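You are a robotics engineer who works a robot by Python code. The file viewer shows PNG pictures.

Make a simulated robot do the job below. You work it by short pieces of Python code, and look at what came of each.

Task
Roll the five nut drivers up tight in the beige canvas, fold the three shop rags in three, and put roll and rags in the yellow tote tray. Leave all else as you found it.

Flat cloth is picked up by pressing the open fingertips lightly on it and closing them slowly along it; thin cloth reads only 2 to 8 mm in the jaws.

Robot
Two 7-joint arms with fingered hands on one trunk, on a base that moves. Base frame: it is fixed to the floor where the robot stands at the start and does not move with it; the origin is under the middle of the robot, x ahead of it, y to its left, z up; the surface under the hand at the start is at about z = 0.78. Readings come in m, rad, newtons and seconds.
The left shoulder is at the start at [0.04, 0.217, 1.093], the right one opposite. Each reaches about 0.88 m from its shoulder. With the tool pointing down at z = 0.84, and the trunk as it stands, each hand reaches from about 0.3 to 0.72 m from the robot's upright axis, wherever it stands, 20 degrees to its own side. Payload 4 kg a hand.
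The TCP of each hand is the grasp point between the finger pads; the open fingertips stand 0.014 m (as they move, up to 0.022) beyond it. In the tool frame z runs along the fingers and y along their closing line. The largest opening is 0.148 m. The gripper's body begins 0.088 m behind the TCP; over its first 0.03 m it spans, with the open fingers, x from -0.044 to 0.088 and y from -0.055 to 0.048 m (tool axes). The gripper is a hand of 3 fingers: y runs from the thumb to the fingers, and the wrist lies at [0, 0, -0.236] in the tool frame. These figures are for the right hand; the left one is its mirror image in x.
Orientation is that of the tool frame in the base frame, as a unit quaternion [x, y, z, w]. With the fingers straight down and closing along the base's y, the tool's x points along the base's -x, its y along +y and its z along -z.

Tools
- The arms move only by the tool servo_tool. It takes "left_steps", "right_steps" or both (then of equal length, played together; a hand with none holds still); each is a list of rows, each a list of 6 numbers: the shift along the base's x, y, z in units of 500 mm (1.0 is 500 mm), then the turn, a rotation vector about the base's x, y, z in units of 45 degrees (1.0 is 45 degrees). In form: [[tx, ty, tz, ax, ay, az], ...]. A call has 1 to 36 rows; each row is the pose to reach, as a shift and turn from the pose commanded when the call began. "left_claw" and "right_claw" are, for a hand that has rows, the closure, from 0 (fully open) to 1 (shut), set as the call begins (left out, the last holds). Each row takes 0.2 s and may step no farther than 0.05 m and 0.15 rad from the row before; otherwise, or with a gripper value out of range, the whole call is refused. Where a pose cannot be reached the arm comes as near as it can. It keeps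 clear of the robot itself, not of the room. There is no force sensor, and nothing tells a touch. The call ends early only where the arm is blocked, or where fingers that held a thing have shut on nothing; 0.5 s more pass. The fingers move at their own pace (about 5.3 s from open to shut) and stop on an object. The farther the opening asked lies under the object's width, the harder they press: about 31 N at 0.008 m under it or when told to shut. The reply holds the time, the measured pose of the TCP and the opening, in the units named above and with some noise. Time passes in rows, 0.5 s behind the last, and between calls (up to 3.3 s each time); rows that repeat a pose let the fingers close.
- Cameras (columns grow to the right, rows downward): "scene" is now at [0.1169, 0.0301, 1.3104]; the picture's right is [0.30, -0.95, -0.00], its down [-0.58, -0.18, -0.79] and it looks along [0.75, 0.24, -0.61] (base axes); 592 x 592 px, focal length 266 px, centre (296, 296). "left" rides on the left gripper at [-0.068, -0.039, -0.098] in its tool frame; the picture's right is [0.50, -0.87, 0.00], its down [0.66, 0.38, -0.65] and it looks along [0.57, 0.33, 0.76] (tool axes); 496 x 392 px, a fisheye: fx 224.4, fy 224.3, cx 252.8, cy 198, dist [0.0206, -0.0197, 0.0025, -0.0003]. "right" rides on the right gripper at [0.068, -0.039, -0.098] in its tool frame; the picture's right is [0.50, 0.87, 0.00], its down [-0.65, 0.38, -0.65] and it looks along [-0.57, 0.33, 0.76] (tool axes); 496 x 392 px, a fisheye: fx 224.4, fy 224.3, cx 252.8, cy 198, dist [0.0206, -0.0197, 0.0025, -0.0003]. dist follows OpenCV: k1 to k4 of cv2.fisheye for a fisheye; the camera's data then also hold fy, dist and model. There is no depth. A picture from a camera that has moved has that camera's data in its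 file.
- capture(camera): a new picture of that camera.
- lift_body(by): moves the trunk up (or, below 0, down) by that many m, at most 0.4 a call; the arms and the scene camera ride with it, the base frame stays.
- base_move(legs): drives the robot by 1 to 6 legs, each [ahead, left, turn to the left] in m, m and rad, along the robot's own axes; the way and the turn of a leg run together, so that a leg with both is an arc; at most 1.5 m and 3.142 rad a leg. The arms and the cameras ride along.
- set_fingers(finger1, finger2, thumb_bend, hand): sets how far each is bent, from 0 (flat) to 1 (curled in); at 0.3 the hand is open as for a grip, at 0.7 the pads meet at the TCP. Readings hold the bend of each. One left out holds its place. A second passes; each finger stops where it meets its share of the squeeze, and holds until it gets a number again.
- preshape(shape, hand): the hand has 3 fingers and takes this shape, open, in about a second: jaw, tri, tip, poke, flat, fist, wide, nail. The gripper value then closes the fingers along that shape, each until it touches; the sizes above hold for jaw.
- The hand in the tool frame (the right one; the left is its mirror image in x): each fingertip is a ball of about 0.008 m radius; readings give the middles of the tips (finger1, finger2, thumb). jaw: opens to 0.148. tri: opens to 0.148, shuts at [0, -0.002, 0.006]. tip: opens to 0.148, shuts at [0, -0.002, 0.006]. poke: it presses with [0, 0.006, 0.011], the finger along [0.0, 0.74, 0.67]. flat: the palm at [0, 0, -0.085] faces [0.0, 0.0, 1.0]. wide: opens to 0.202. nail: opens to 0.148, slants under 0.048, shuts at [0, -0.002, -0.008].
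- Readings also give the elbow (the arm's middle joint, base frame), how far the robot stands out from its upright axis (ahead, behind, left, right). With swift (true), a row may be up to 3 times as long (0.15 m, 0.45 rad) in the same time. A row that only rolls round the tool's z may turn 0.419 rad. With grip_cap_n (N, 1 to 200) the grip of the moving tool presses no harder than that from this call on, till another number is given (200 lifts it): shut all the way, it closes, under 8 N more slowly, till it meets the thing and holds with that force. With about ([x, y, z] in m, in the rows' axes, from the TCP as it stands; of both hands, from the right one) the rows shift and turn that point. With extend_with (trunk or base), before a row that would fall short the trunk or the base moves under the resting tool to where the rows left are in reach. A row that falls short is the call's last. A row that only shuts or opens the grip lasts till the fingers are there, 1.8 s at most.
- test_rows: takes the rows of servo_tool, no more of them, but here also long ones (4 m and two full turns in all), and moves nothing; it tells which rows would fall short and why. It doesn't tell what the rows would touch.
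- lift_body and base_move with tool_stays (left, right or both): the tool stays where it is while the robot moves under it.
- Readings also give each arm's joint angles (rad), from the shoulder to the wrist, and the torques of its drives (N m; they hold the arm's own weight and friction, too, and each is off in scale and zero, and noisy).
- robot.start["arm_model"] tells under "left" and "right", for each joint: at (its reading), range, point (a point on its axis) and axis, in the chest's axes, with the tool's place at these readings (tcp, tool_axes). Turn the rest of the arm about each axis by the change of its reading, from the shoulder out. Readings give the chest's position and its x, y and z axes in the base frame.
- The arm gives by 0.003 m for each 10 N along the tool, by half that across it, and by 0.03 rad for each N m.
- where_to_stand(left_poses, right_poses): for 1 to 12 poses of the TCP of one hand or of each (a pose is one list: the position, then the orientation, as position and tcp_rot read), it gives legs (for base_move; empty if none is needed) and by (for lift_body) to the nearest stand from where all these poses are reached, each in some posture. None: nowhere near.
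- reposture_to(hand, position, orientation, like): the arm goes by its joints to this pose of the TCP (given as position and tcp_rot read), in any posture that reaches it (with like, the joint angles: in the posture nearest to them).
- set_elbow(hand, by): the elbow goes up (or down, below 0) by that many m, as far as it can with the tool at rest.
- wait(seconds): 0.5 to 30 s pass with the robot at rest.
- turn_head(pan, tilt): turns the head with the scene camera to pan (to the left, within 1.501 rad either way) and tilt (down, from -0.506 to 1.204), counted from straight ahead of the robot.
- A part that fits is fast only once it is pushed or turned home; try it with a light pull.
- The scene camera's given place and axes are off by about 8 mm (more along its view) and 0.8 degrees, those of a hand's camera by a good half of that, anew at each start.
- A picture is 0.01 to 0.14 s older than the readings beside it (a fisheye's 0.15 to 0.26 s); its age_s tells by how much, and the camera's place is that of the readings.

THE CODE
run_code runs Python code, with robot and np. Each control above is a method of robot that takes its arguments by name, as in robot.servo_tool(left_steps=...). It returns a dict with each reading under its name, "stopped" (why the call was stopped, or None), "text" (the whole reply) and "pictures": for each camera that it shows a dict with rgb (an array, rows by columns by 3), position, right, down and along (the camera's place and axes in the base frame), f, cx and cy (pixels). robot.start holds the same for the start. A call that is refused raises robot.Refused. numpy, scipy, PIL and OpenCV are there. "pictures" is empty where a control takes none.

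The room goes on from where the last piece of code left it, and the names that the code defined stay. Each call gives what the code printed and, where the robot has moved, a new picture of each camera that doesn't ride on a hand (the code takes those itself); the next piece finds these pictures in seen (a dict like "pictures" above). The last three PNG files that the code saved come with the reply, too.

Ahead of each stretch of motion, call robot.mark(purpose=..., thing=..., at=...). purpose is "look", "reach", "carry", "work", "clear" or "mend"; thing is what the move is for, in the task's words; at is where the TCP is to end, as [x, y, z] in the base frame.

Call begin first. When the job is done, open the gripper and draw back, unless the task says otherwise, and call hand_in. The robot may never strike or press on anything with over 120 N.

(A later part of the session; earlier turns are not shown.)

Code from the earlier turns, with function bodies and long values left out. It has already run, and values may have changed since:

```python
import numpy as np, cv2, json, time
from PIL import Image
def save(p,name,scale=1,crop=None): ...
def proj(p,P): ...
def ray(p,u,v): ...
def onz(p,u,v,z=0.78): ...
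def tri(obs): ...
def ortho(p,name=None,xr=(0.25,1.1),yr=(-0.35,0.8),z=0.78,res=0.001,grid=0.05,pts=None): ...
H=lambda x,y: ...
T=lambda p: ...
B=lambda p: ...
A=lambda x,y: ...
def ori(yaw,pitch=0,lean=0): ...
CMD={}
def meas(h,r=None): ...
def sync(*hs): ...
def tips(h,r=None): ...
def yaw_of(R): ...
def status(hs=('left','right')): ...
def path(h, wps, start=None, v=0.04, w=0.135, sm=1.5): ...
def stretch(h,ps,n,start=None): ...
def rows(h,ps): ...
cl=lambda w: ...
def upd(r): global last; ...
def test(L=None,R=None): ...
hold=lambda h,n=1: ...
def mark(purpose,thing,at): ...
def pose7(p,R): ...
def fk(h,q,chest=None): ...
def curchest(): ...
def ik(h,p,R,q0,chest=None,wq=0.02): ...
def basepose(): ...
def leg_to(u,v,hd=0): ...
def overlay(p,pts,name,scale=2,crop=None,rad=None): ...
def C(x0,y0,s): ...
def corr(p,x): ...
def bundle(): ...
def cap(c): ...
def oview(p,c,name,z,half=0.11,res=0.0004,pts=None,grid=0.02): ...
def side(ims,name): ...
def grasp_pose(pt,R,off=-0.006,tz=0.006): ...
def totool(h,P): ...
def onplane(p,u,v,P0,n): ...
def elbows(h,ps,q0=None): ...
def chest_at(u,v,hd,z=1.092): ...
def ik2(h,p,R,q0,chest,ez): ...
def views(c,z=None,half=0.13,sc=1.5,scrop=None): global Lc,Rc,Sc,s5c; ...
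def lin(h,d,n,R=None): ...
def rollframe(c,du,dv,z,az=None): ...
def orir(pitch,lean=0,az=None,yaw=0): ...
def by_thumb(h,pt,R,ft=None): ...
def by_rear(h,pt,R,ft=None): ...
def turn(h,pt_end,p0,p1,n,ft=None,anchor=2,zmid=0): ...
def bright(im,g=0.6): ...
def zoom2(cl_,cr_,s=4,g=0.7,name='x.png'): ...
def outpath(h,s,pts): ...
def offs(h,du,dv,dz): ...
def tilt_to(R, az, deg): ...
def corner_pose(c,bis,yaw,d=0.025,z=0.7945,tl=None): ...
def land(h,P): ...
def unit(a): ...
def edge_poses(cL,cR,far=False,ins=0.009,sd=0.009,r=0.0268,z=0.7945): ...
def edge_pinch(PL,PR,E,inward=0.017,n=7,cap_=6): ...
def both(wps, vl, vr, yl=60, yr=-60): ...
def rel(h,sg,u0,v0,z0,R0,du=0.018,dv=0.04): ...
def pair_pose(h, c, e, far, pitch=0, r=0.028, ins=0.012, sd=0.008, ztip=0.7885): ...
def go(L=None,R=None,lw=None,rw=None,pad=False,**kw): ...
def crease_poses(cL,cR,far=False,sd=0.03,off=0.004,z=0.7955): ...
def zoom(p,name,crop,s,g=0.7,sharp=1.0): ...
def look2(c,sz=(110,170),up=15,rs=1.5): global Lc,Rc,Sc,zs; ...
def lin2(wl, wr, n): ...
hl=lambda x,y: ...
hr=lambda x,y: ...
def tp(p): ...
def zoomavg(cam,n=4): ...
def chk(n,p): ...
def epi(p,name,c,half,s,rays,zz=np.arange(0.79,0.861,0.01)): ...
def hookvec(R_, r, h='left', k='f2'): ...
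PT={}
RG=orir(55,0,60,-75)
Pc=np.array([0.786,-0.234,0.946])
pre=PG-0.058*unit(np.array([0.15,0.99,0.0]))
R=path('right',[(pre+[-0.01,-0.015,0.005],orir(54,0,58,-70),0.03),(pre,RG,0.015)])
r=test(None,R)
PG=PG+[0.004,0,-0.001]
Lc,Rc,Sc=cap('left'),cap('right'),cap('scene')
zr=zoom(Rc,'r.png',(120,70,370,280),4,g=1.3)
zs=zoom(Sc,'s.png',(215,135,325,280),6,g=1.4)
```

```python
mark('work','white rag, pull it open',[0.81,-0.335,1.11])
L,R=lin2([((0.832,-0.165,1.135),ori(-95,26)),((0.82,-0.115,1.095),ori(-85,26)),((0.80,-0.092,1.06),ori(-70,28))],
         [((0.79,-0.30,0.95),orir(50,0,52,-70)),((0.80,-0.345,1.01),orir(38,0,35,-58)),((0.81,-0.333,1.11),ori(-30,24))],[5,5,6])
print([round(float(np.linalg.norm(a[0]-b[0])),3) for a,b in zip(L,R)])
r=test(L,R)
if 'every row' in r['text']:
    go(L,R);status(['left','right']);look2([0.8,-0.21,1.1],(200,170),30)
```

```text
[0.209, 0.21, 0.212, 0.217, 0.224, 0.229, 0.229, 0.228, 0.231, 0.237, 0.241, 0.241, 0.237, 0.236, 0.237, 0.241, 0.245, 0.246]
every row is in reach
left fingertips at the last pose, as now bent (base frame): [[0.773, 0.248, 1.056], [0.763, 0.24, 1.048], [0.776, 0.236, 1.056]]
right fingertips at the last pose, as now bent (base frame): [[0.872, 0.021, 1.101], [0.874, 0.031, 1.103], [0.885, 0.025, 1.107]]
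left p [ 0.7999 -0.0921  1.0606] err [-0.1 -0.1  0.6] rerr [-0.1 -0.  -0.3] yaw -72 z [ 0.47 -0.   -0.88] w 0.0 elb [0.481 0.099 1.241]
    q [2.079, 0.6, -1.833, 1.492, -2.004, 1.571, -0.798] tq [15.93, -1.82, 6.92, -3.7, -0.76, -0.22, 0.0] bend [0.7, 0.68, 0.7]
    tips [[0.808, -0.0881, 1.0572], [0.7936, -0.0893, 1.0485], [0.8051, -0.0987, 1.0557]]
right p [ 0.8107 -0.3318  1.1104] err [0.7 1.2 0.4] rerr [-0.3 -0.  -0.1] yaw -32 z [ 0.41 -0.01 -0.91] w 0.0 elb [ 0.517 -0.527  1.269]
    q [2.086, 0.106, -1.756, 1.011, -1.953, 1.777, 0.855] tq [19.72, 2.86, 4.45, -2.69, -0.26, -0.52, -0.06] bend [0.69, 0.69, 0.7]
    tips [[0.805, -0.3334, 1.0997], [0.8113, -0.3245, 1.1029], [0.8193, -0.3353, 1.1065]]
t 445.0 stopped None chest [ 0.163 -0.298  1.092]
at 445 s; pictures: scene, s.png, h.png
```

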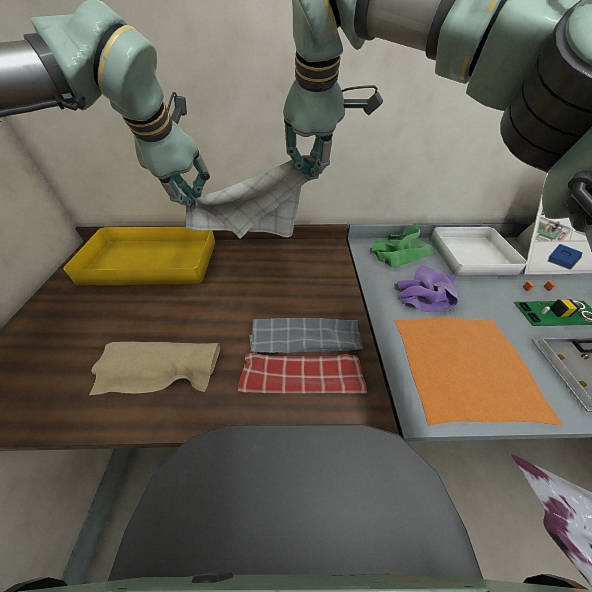

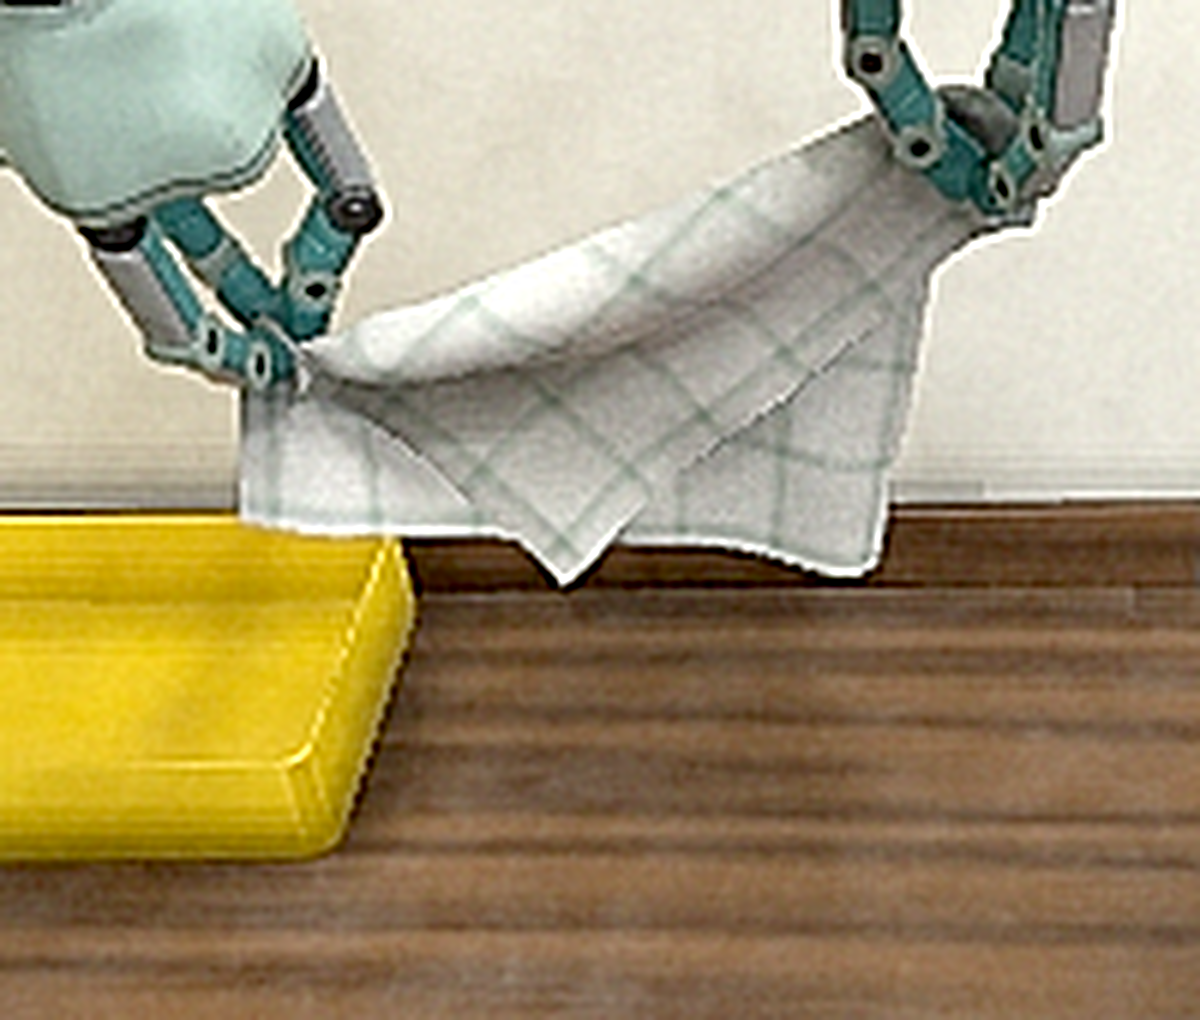

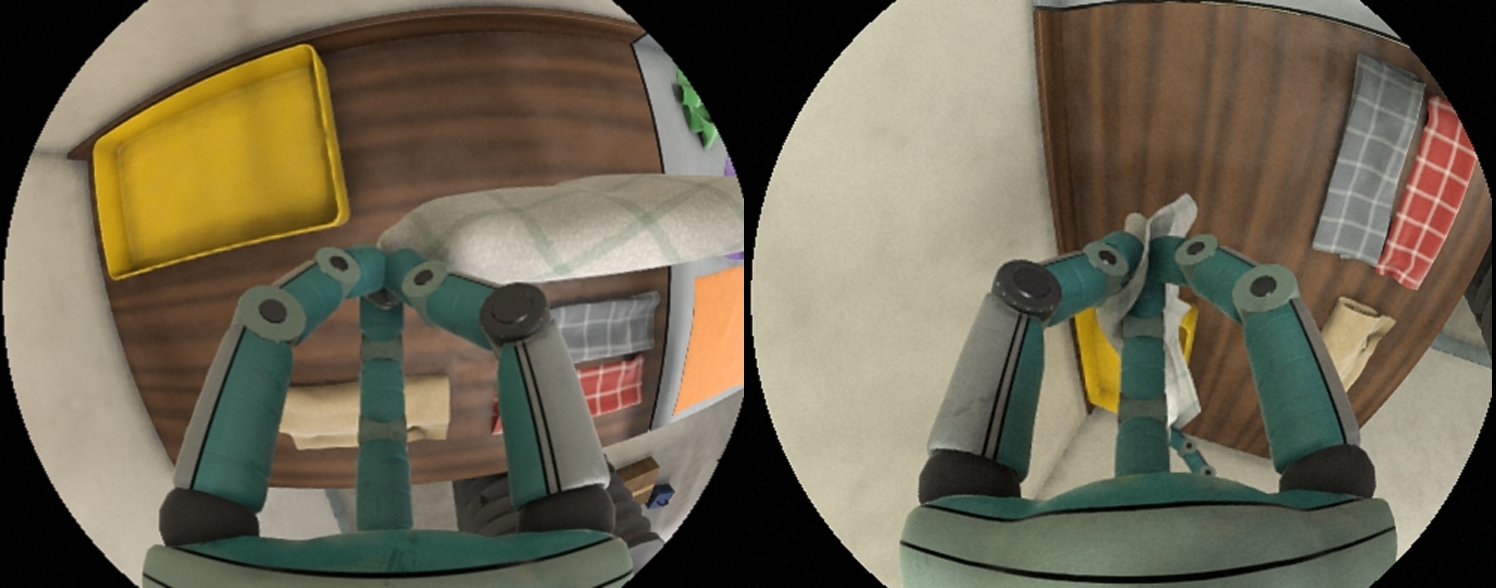

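```python
pr=np.array([0.82,-0.325,1.15]);pl=np.array([0.715,-0.175,0.985])
mark('reach','white rag corner',pl)
L=hold('left',1)+path('left',[((0.765,-0.085,1.05),ori(-45,34),0.02),((0.72,-0.13,1.01),orir(46,0,-25,25),0.02),(pl,orir(52,0,-40,58),0.02)],w=0.14)
R=hold('right',1)+path('right',[(pr,ori(-100,24),0.02)])
r=test(L,R);print(elbows('left',L)[:,1].max())
if 'every row' in r['text']:
    go(L,R,lw=0.048);status(['left','right'])
    Lc,Rc,Sc=zoomavg('left',2),zoomavg('right',2),zoomavg('scene',2)
    zs=zoom(Sc,'s.png',(255,135,365,290),6.5,g=1.4)
    zr=zoom(Rc,'r.png',(120,0,380,280),3.6,g=1.3)
    zl=zoom(Lc,'l.png',(180,40,460,300),3.6,g=1.3)
```

```text
every row is in reach
left fingertips at the last pose, as now bent (base frame): [[0.727, 0.131, 0.976], [0.73, 0.118, 0.984], [0.733, 0.134, 0.984]]
right fingertips at the last pose, as now bent (base frame): [[0.877, 0.043, 1.142], [0.887, 0.044, 1.146], [0.886, 0.03, 1.144]]
0.18816164875420033
left p [ 0.7148 -0.1751  0.9856] err [-0.2 -0.1  0.6] rerr [0.3 0.  0.2] yaw 29 z [ 0.61 -0.5  -0.62] w 0.0477 elb [0.446 0.187 1.079]
    q [1.487, 0.913, -1.307, 2.131, -2.327, 1.164, 1.323] tq [12.06, 1.28, 7.59, -1.13, -0.72, -0.72, 0.06] bend [0.57, 0.57, 0.57]
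    tips [[0.7036, -0.1649, 0.9565], [0.708, -0.2062, 0.9936], [0.744, -0.1637, 0.9954]]
right p [ 0.821  -0.3242  1.1511] err [1.  0.8 1.1] rerr [-0.   0.3  0.2] yaw -99 z [ 0.4   0.   -0.92] w 0.0 elb [ 0.513 -0.487  1.274]
    q [2.101, 0.0, -1.696, 0.731, -2.012, 1.908, 1.848] tq [18.95, 2.36, 4.26, -2.44, -0.21, -0.45, -0.09] bend [0.7, 0.69, 0.7]
    tips [[0.8199, -0.3171, 1.1433], [0.8294, -0.3202, 1.1468], [0.8229, -0.3313, 1.1441]]
t 449.9 stopped None chest [ 0.162 -0.297  1.091]
at 450 s; pictures: scene, s.png, r.png, l.png
```

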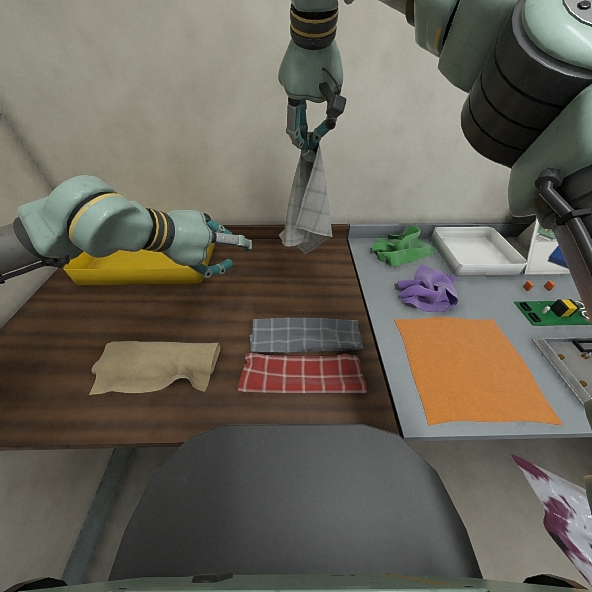

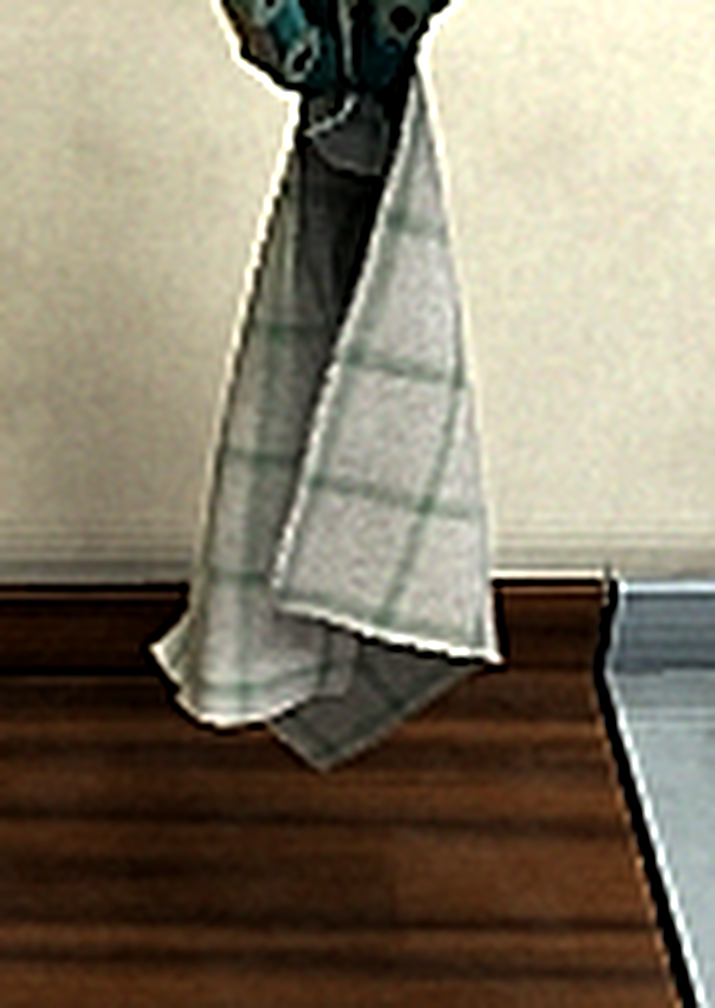

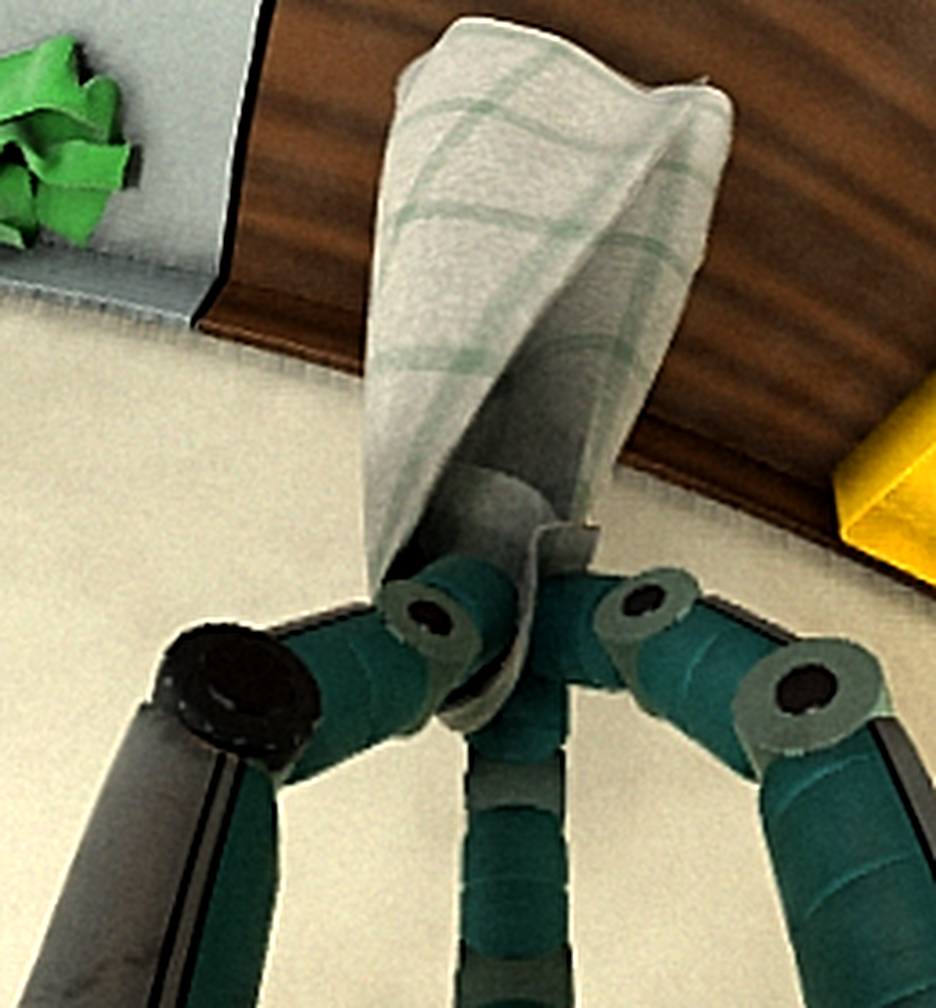

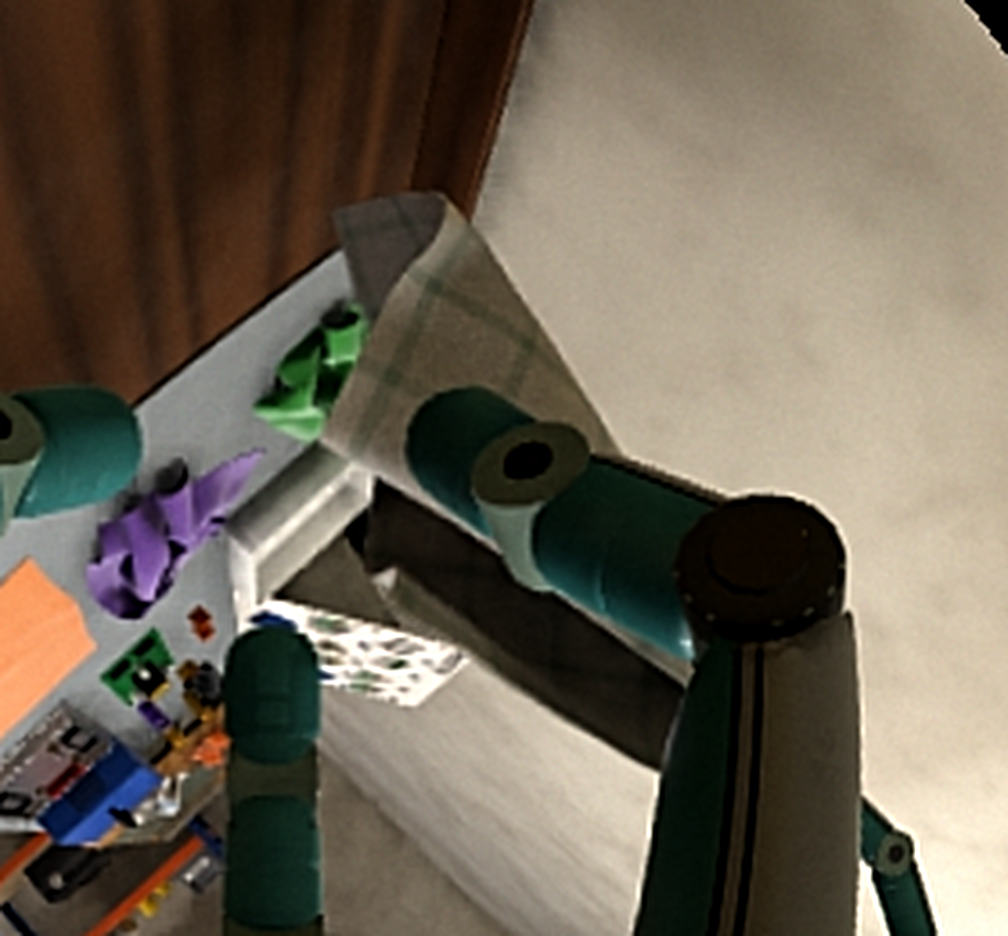

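```python
PT={}
for nm,o in [('C3',[(Sc,*zs(272,607)),(Rc,*zr(684,92)),(Lc,*zl(375,577))]),('C3 SL',[(Sc,*zs(272,607)),(Lc,*zl(375,577))]),('v1s6',[(Sc,*zs(385,622)),(Rc,*zr(548,50))]),('v1s5',[(Sc,*zs(428,502)),(Rc,*zr(480,105))]),('v0s5',[(Sc,*zs(318,483)),(Rc,*zr(622,152))]),('v0s4',[(Sc,*zs(357,357)),(Rc,*zr(560,230))]),('fold',[(Sc,*zs(502,662)),(Rc,*zr(455,20))]),('C1',[(Sc,*zs(215,725)),(Lc,*zl(318,442))]),('C1b',[(Rc,*zr(715,88)),(Lc,*zl(318,442))]),('C0',[(Sc,*zs(325,770)),(Lc,*zl(335,212))]),('C1e5',[(Sc,*zs(240,575)),(Rc,*zr(690,172))])]:
    X,e=tri(o);PT[nm]=X;print(nm,X.round(4),e)
a_=unit(PT['v0s5']-PT['C3']);b_=unit(PT['v1s6']-PT['C3']);print(a_,b_,unit(np.cross(a_,b_)))
```

```text
C3 [ 0.7749 -0.3074  0.986 ] [array([1.6, 2.3]), array([ 3.7, -3.4]), array([ 7.6, -1.6])]
C3 SL [ 0.7694 -0.3044  0.9871] [array([0.2, 3.2]), array([5.6, 1.3])]
v1s6 [ 0.7873 -0.3444  0.9777] [array([0.9, 0.1]), array([1.7, 0.9])]
v1s5 [ 0.7956 -0.3562  1.0174] [array([0.5, 0. ]), array([1.2, 0.6])]
v0s5 [ 0.7903 -0.3206  1.0265] [array([0.9, 0.3]), array([1.8, 1.3])]
v0s4 [ 0.797  -0.3314  1.0646] [array([0.6, 0.2]), array([1.4, 1. ])]
fold [ 0.7925 -0.3796  0.9588] [array([-2.2, -0.1]), array([-4.2, -1.8])]
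C1 [ 0.7788 -0.2841  0.9415] [array([-0. ,  0.3]), array([0.7, 0.2])]
C1b [ 0.7845 -0.2922  0.9387] [array([ 0.3, -2. ]), array([ 1.9, -1. ])]
C0 [ 0.8868 -0.3285  0.8459] [array([ 0. , -0.9]), array([-1.5, -0.2])]
C1e5 [ 0.8026 -0.2945  0.9866] [array([0.5, 0.2]), array([0.9, 0.8])]
[ 0.3399 -0.291   0.8943] [ 0.3115 -0.9275 -0.207 ] [ 0.9063  0.3554 -0.2288]
at 450 s; pictures: none, as the robot has not moved
```

```python
Lc,Rc,Sc=zoomavg('left',2),zoomavg('right',2),zoomavg('scene',2)
zs=zoom(Sc,'s.png',(270,180,345,260),11,g=1.4)
zr=zoom(Rc,'r.png',(210,0,340,110),7,g=1.3)
zl=zoom(Lc,'l.png',(250,130,370,250),7,g=0.9)
```

```text
at 454 s; pictures: s.png, r.png, l.png
```

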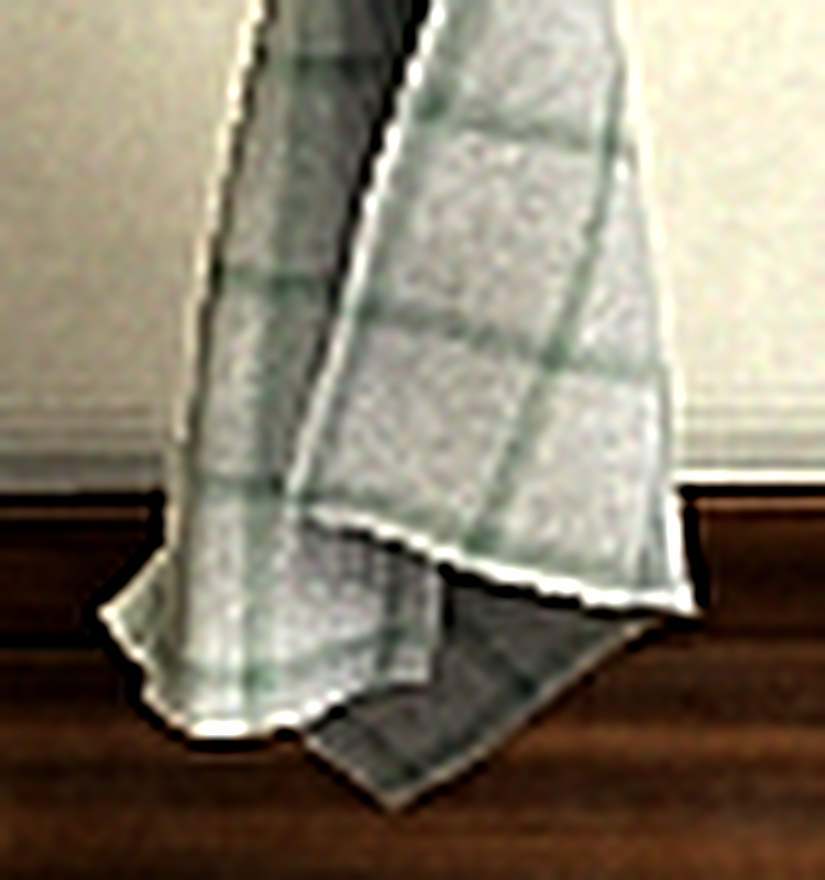

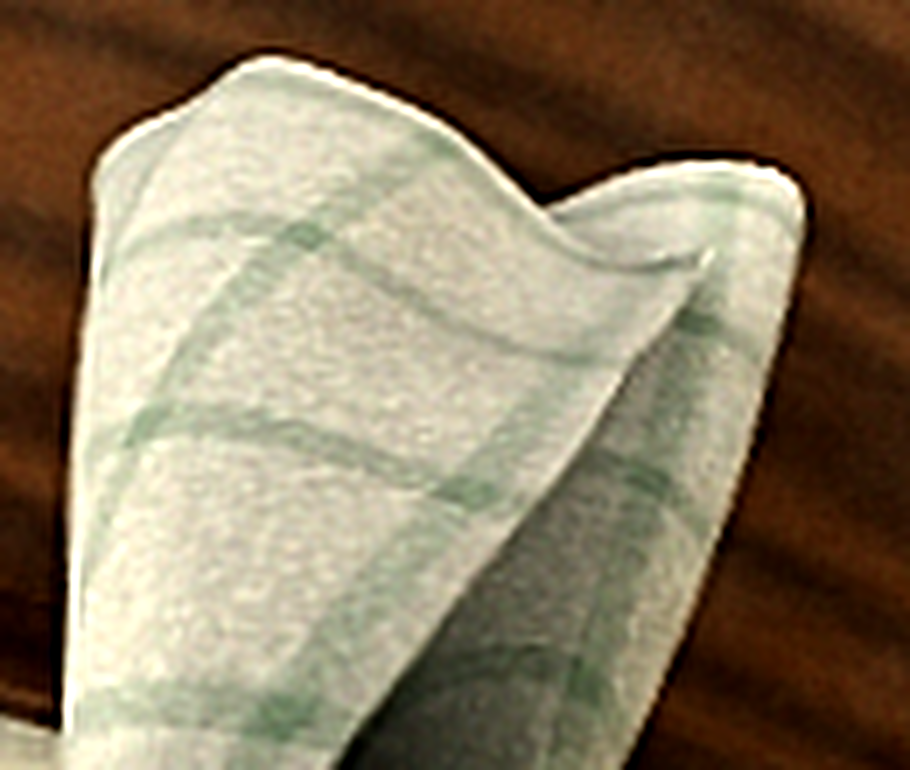

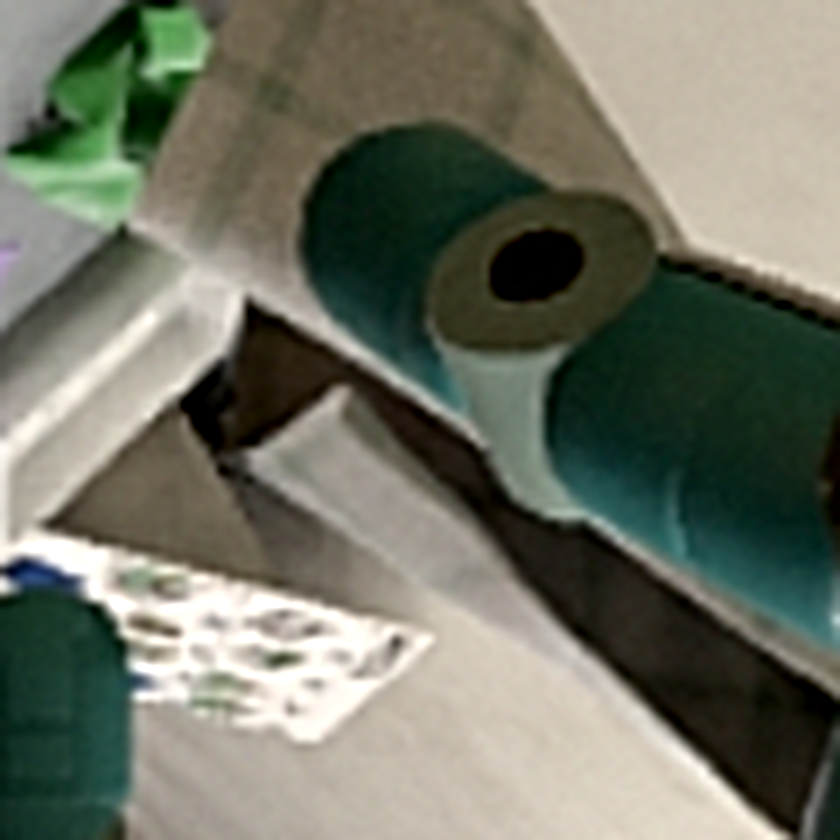

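```python
PT={}
for nm,o in [('C3',[(Sc,*zs(288,505)),(Rc,*zr(712,255)),(Lc,*zl(345,387))]),('C3 SR',[(Sc,*zs(288,505)),(Rc,*zr(712,255))]),('C3 RL',[(Rc,*zr(712,255)),(Lc,*zl(345,387))]),('v1s6',[(Sc,*zs(480,540)),(Rc,*zr(435,143))]),('v1s5',[(Sc,*zs(552,358)),(Rc,*zr(303,236))]),('v0s5',[(Sc,*zs(370,308)),(Rc,*zr(575,358))]),('v0s5b',[(Sc,*zs(370,308)),(Rc,*zr(475,492))]),('v0s4',[(Sc,*zs(432,107)),(Rc,*zr(285,718))]),('v0s4b',[(Sc,*zs(432,107)),(Rc,*zr(475,492))]),
   ('lobe s6',[(Sc,*zs(252,678)),(Rc,*zr(718,193))]),('lobe s5',[(Sc,*zs(265,490)),(Rc,*zr(700,322))]),('lobe s4',[(Sc,*zs(275,278)),(Rc,*zr(648,480))]),('lobe bot',[(Sc,*zs(215,738)),(Lc,*zl(128,225))])]:
    X,e=tri(o);PT[nm]=X;print(nm,X.round(4),e)
```

```text
C3 [ 0.7922 -0.302   0.9836] [array([-0.3,  1.5]), array([-1.1,  0.6]), array([1.8, 1.2])]
C3 SR [ 0.7893 -0.3026  0.989 ] [array([-0., -0.]), array([-0.1, -0. ])]
C3 RL [ 0.7916 -0.3009  0.9813] [array([-0. , -0.2]), array([ 0.2, -0.1])]
v1s6 [ 0.7941 -0.3426  0.9777] [array([0.5, 0.1]), array([0.9, 0.5])]
v1s5 [ 0.8014 -0.3551  1.0136] [array([0.4, 0. ]), array([0.8, 0.4])]
v0s5 [ 0.7985 -0.3188  1.0257] [array([0.2, 0.1]), array([0.3, 0.3])]
v0s5b [ 0.8328 -0.3196  1.0082] [array([-0.1, -0. ]), array([-0.2, -0.1])]
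v0s4 [ 0.8648 -0.3333  1.0353] [array([0.2, 0.1]), array([0.3, 0.2])]
v0s4b [ 0.8015 -0.329   1.0635] [array([-0.1, -0. ]), array([-0.2, -0.2])]
lobe s6 [ 0.7924 -0.2962  0.946 ] [array([0.5, 0.1]), array([0.7, 0.6])]
lobe s5 [ 0.8015 -0.2981  0.9851] [array([-0., -0.]), array([-0.1, -0. ])]
lobe s4 [ 0.8115 -0.3015  1.0249] [array([0.5, 0.2]), array([1. , 0.9])]
lobe bot [ 0.7806 -0.2874  0.9391] [array([-0. ,  0.2]), array([0.4, 0.1])]
at 454 s; pictures: none, as the robot has not moved
```

```python
RG=orir(52,0,-45,58);r_=0.026
th=lambda X:np.array(X)-RG.apply([0,-r_,0.006])
wps=[(th([0.772,-0.262,1.016]),RG,0.03),(th([0.790,-0.284,1.017]),RG,0.012),(th([0.814,-0.289,1.017]),RG,0.008),(th([0.813,-0.325,1.015]),RG,0.008)]
mark('reach','white rag corner',wps[-1][0])
L=path('left',wps,sm=1.0);print(len(L),wps[-1][0])
r=test(L,None)
if 'every row' in r['text']:
    go(L,None,lw=0.036);status(['left'])
    Lc,Rc,Sc=zoomavg('left',2),zoomavg('right',2),zoomavg('scene',2)
    zs=zoom(Sc,'s.png',(255,170,345,270),8,g=1.2)
    zr=zoom(Rc,'r.png',(200,0,400,150),5,g=1.1)
    zl=zoom(Lc,'l.png',(150,70,400,290),4,g=0.9)
```

```text
15 [ 0.7881 -0.3312  1.0078]
every row is in reach
left fingertips at the last pose, as now bent (base frame): [[0.841, 0.023, 0.979], [0.858, -0.015, 1.016], [0.878, 0.037, 1.018]]
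left p [ 0.7877 -0.3311  1.0081] err [-0.4  0.1  0.3] rerr [0.2 0.  0.1] yaw 24 z [ 0.56 -0.55 -0.62] w 0.0362 elb [0.541 0.048 1.095]
    q [1.555, 0.449, -1.34, 1.712, -2.332, 1.173, 1.264] tq [16.26, 0.47, 7.84, -0.8, -0.8, -0.52, -0.06] bend [0.6, 0.6, 0.6]
    tips [[0.7801, -0.3233, 0.9845], [0.7799, -0.3559, 1.0132], [0.8125, -0.3247, 1.0156]]
t 457.0 stopped None chest [ 0.163 -0.298  1.093]
at 457 s; pictures: scene, s.png, r.png, l.png
```

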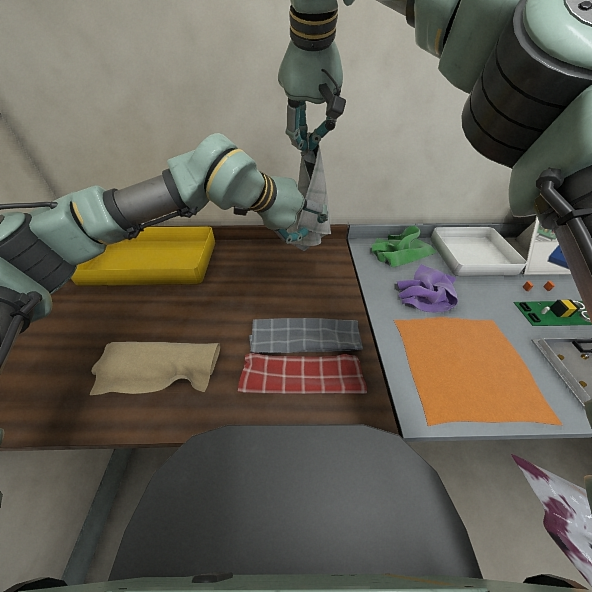

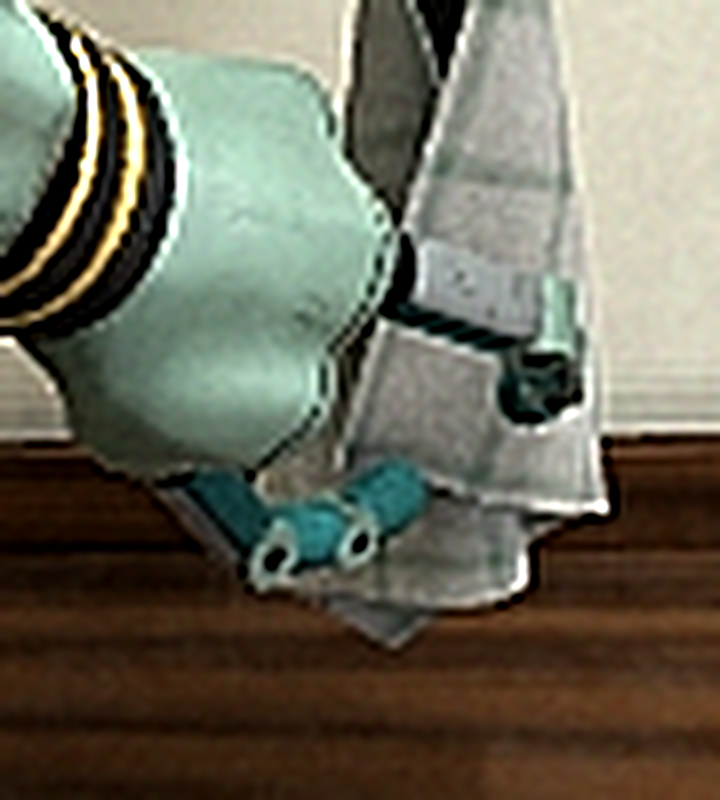

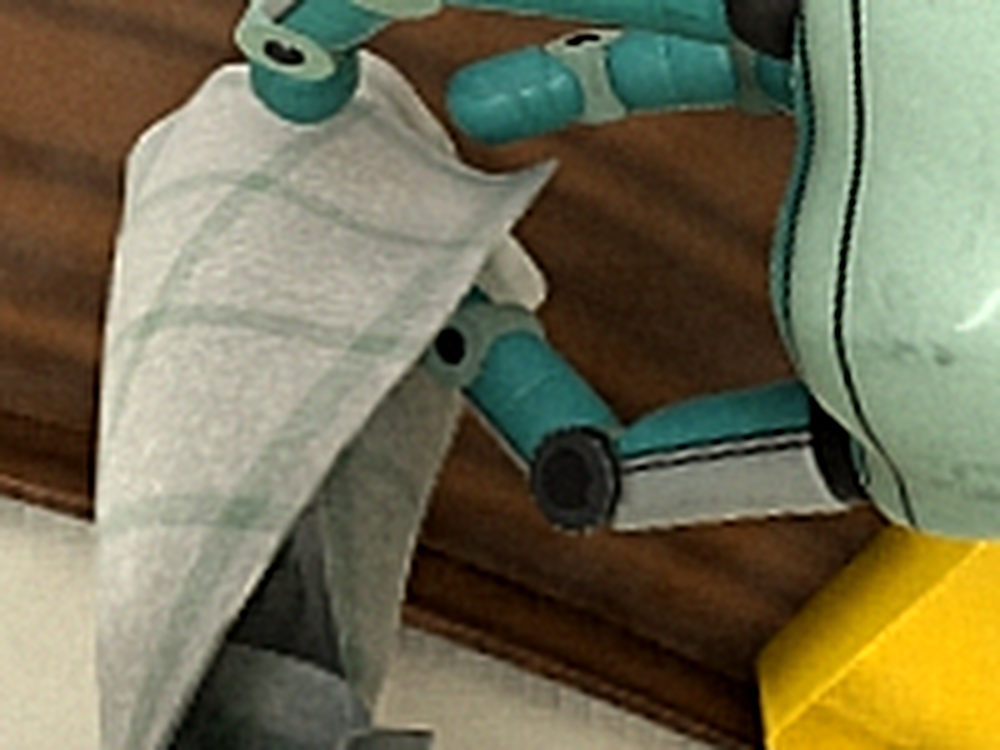

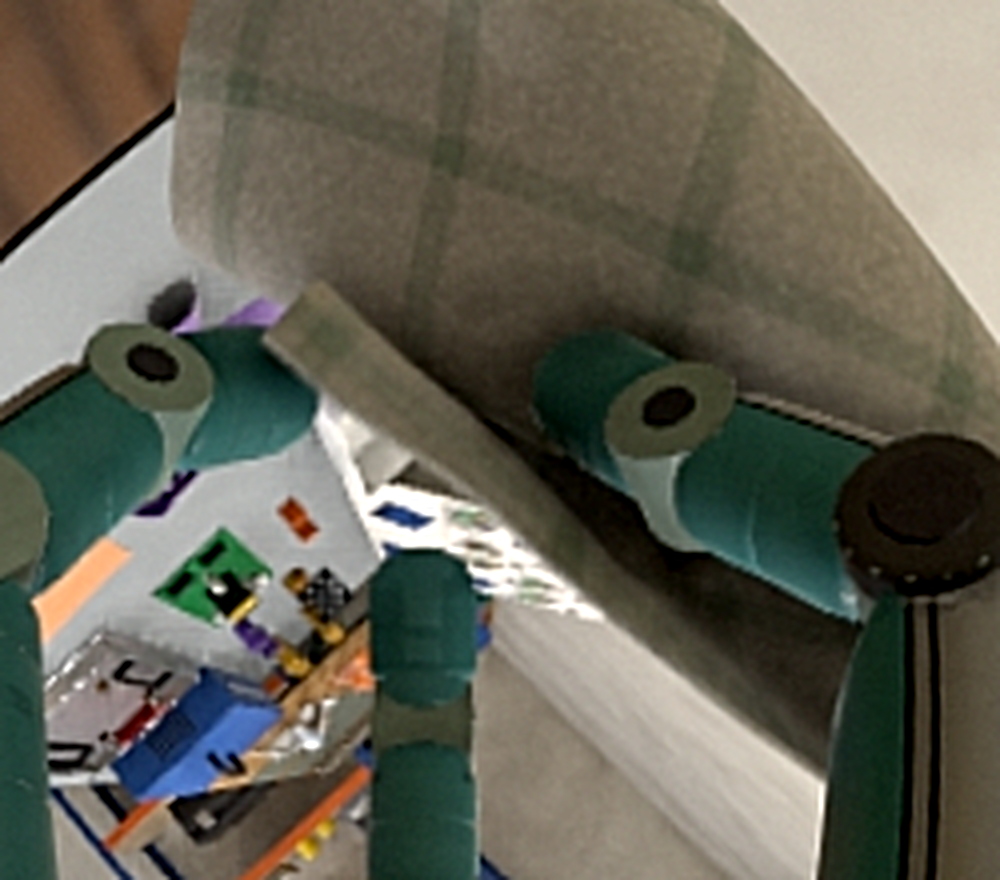

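```python
p0=CMD['left'][0].copy()
go([(p0+np.array([-0.001,0.0005,-0.0015])*i,RG) for i in range(1,3)],None,lw=0,grip_cap_n=14) if False else go(hold('left',1),None,lw=0,grip_cap_n=14)
status(['left','right'])
Lc,Rc,Sc=cap('left'),cap('right'),cap('scene')
zr=zoom(Rc,'r.png',(200,0,400,150),5,g=1.1)
zl=zoom(Lc,'l.png',(150,70,400,290),4,g=0.9)
VC=-0.32;plf=np.array([0.64,VC+0.096,1.068]);prf=np.array([0.64,VC-0.096,1.068])
L,R=lin2([((0.735,-0.255,1.045),orir(30,0,-20,15)),(plf,ori(-30,0))],[((0.745,-0.39,1.135),ori(-40,16)),(prf,ori(30,0))],[8,10])
print([round(float(np.linalg.norm(a[0]-b[0])),3) for a,b in zip(L,R)]);r=test(L,R)
```

```text
left p [ 0.7875 -0.3313  1.0081] err [-0.5 -0.   0.3] rerr [ 0.3 -0.1  0.1] yaw 24 z [ 0.56 -0.55 -0.62] w 0.0 elb [0.541 0.048 1.095]
    q [1.555, 0.449, -1.34, 1.714, -2.334, 1.171, 1.264] tq [16.22, 0.87, 7.6, -0.91, -0.75, -0.48, -0.02] bend [0.7, 0.7, 0.7]
    tips [[0.7878, -0.3334, 0.9977], [0.7869, -0.3411, 1.0058], [0.7991, -0.3318, 1.0072]]
right p [ 0.8211 -0.3244  1.1507] err [1.1 0.6 0.7] rerr [-0.   0.4  0.3] yaw -99 z [ 0.4   0.   -0.92] w 0.0 elb [ 0.513 -0.488  1.274]
    q [2.1, 0.002, -1.696, 0.742, -2.014, 1.906, 1.855] tq [20.11, 2.79, 4.2, -1.92, -0.24, -0.49, -0.05] bend [0.7, 0.69, 0.7]
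    tips [[0.8199, -0.3173, 1.1429], [0.8295, -0.3203, 1.1464], [0.8229, -0.3315, 1.1437]]
t 460.1 stopped None chest [ 0.163 -0.298  1.093]
[0.144, 0.139, 0.135, 0.133, 0.134, 0.138, 0.144, 0.152, 0.159, 0.163, 0.163, 0.165, 0.167, 0.17, 0.173, 0.177, 0.182, 0.187, 0.19, 0.192]
every row is in reach
left fingertips at the last pose, as now bent (base frame): [[0.671, 0.06, 1.06], [0.67, 0.049, 1.061], [0.685, 0.054, 1.061]]
right fingertips at the last pose, as now bent (base frame): [[0.754, -0.129, 1.063], [0.747, -0.121, 1.061], [0.758, -0.114, 1.062]]
at 461 s; pictures: scene, r.png, l.png
```

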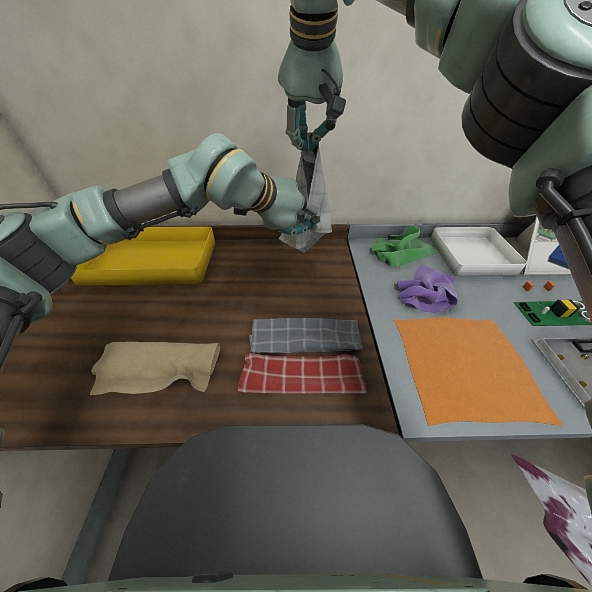

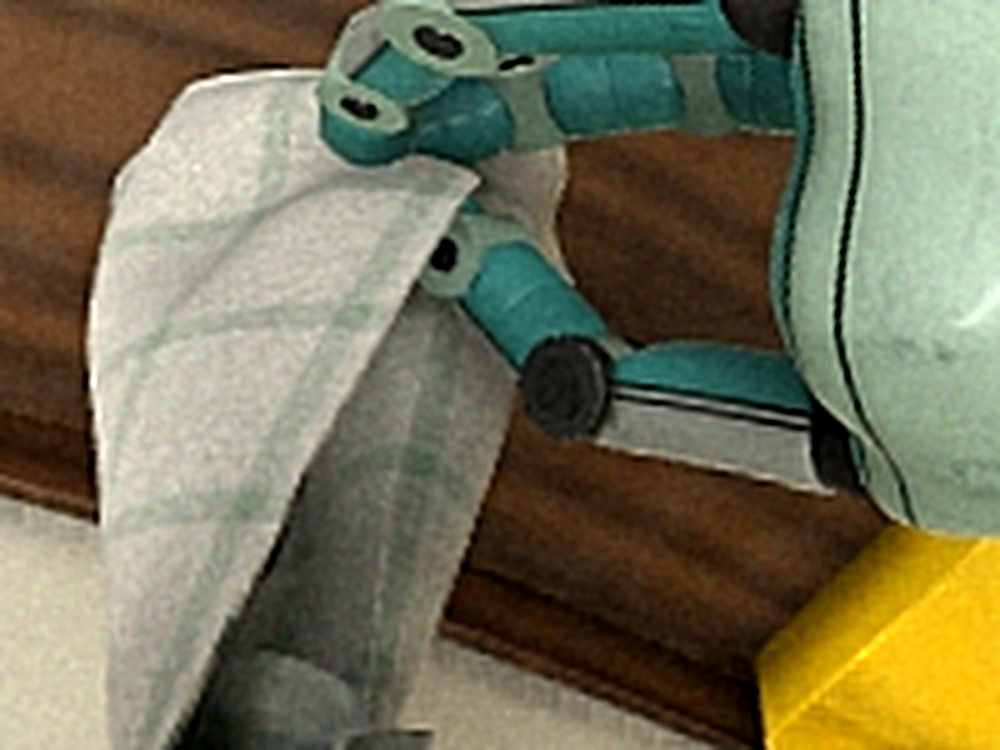

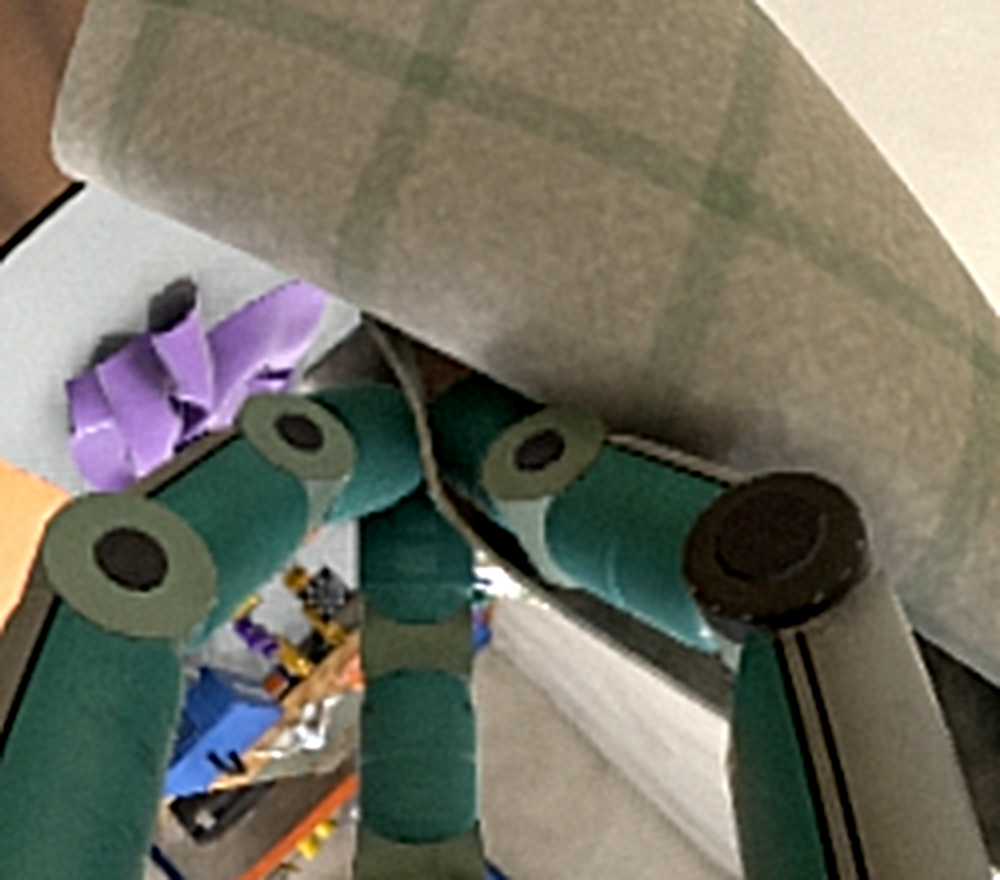

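```python
assert np.linalg.norm(meas('left')[0]-[0.7875,-0.3313,1.008])<0.005
mark('work','white rag, spread it',plf)
go(L,R)
status(['left','right'])
look2([0.64,VC,1.068],(200,170),30)
```

```text
left p [ 0.6399 -0.2266  1.0686] err [-0.1 -2.6  0.6] rerr [-0.3  0.  -0.2] yaw -30 z [-0. -0. -1.] w 0.0 elb [0.501 0.018 1.274]
    q [2.121, 0.363, -1.721, 1.546, -1.726, 2.002, -0.024] tq [15.27, 2.81, 5.35, -4.16, -0.99, 0.78, -0.05] bend [0.7, 0.7, 0.7]
    tips [[0.6387, -0.2208, 1.0604], [0.6325, -0.229, 1.0621], [0.6478, -0.2309, 1.0613]]
right p [ 0.6398 -0.4151  1.0689] err [-0.2  0.9  0.9] rerr [ 0.1 -0.1  0.2] yaw 30 z [ 0.  0. -1.] w 0.0 elb [ 0.482 -0.648  1.28 ]
    q [2.168, 0.447, -1.792, 1.59, -1.689, 1.97, -0.086] tq [16.09, 1.2, 4.16, -3.38, -0.61, 0.39, -0.09] bend [0.69, 0.7, 0.7]
    tips [[0.6372, -0.423, 1.0609], [0.6334, -0.4138, 1.06], [0.6459, -0.4123, 1.061]]
t 465.7 stopped None chest [ 0.162 -0.299  1.093]
at 466 s; pictures: scene, s.png, h.png
```

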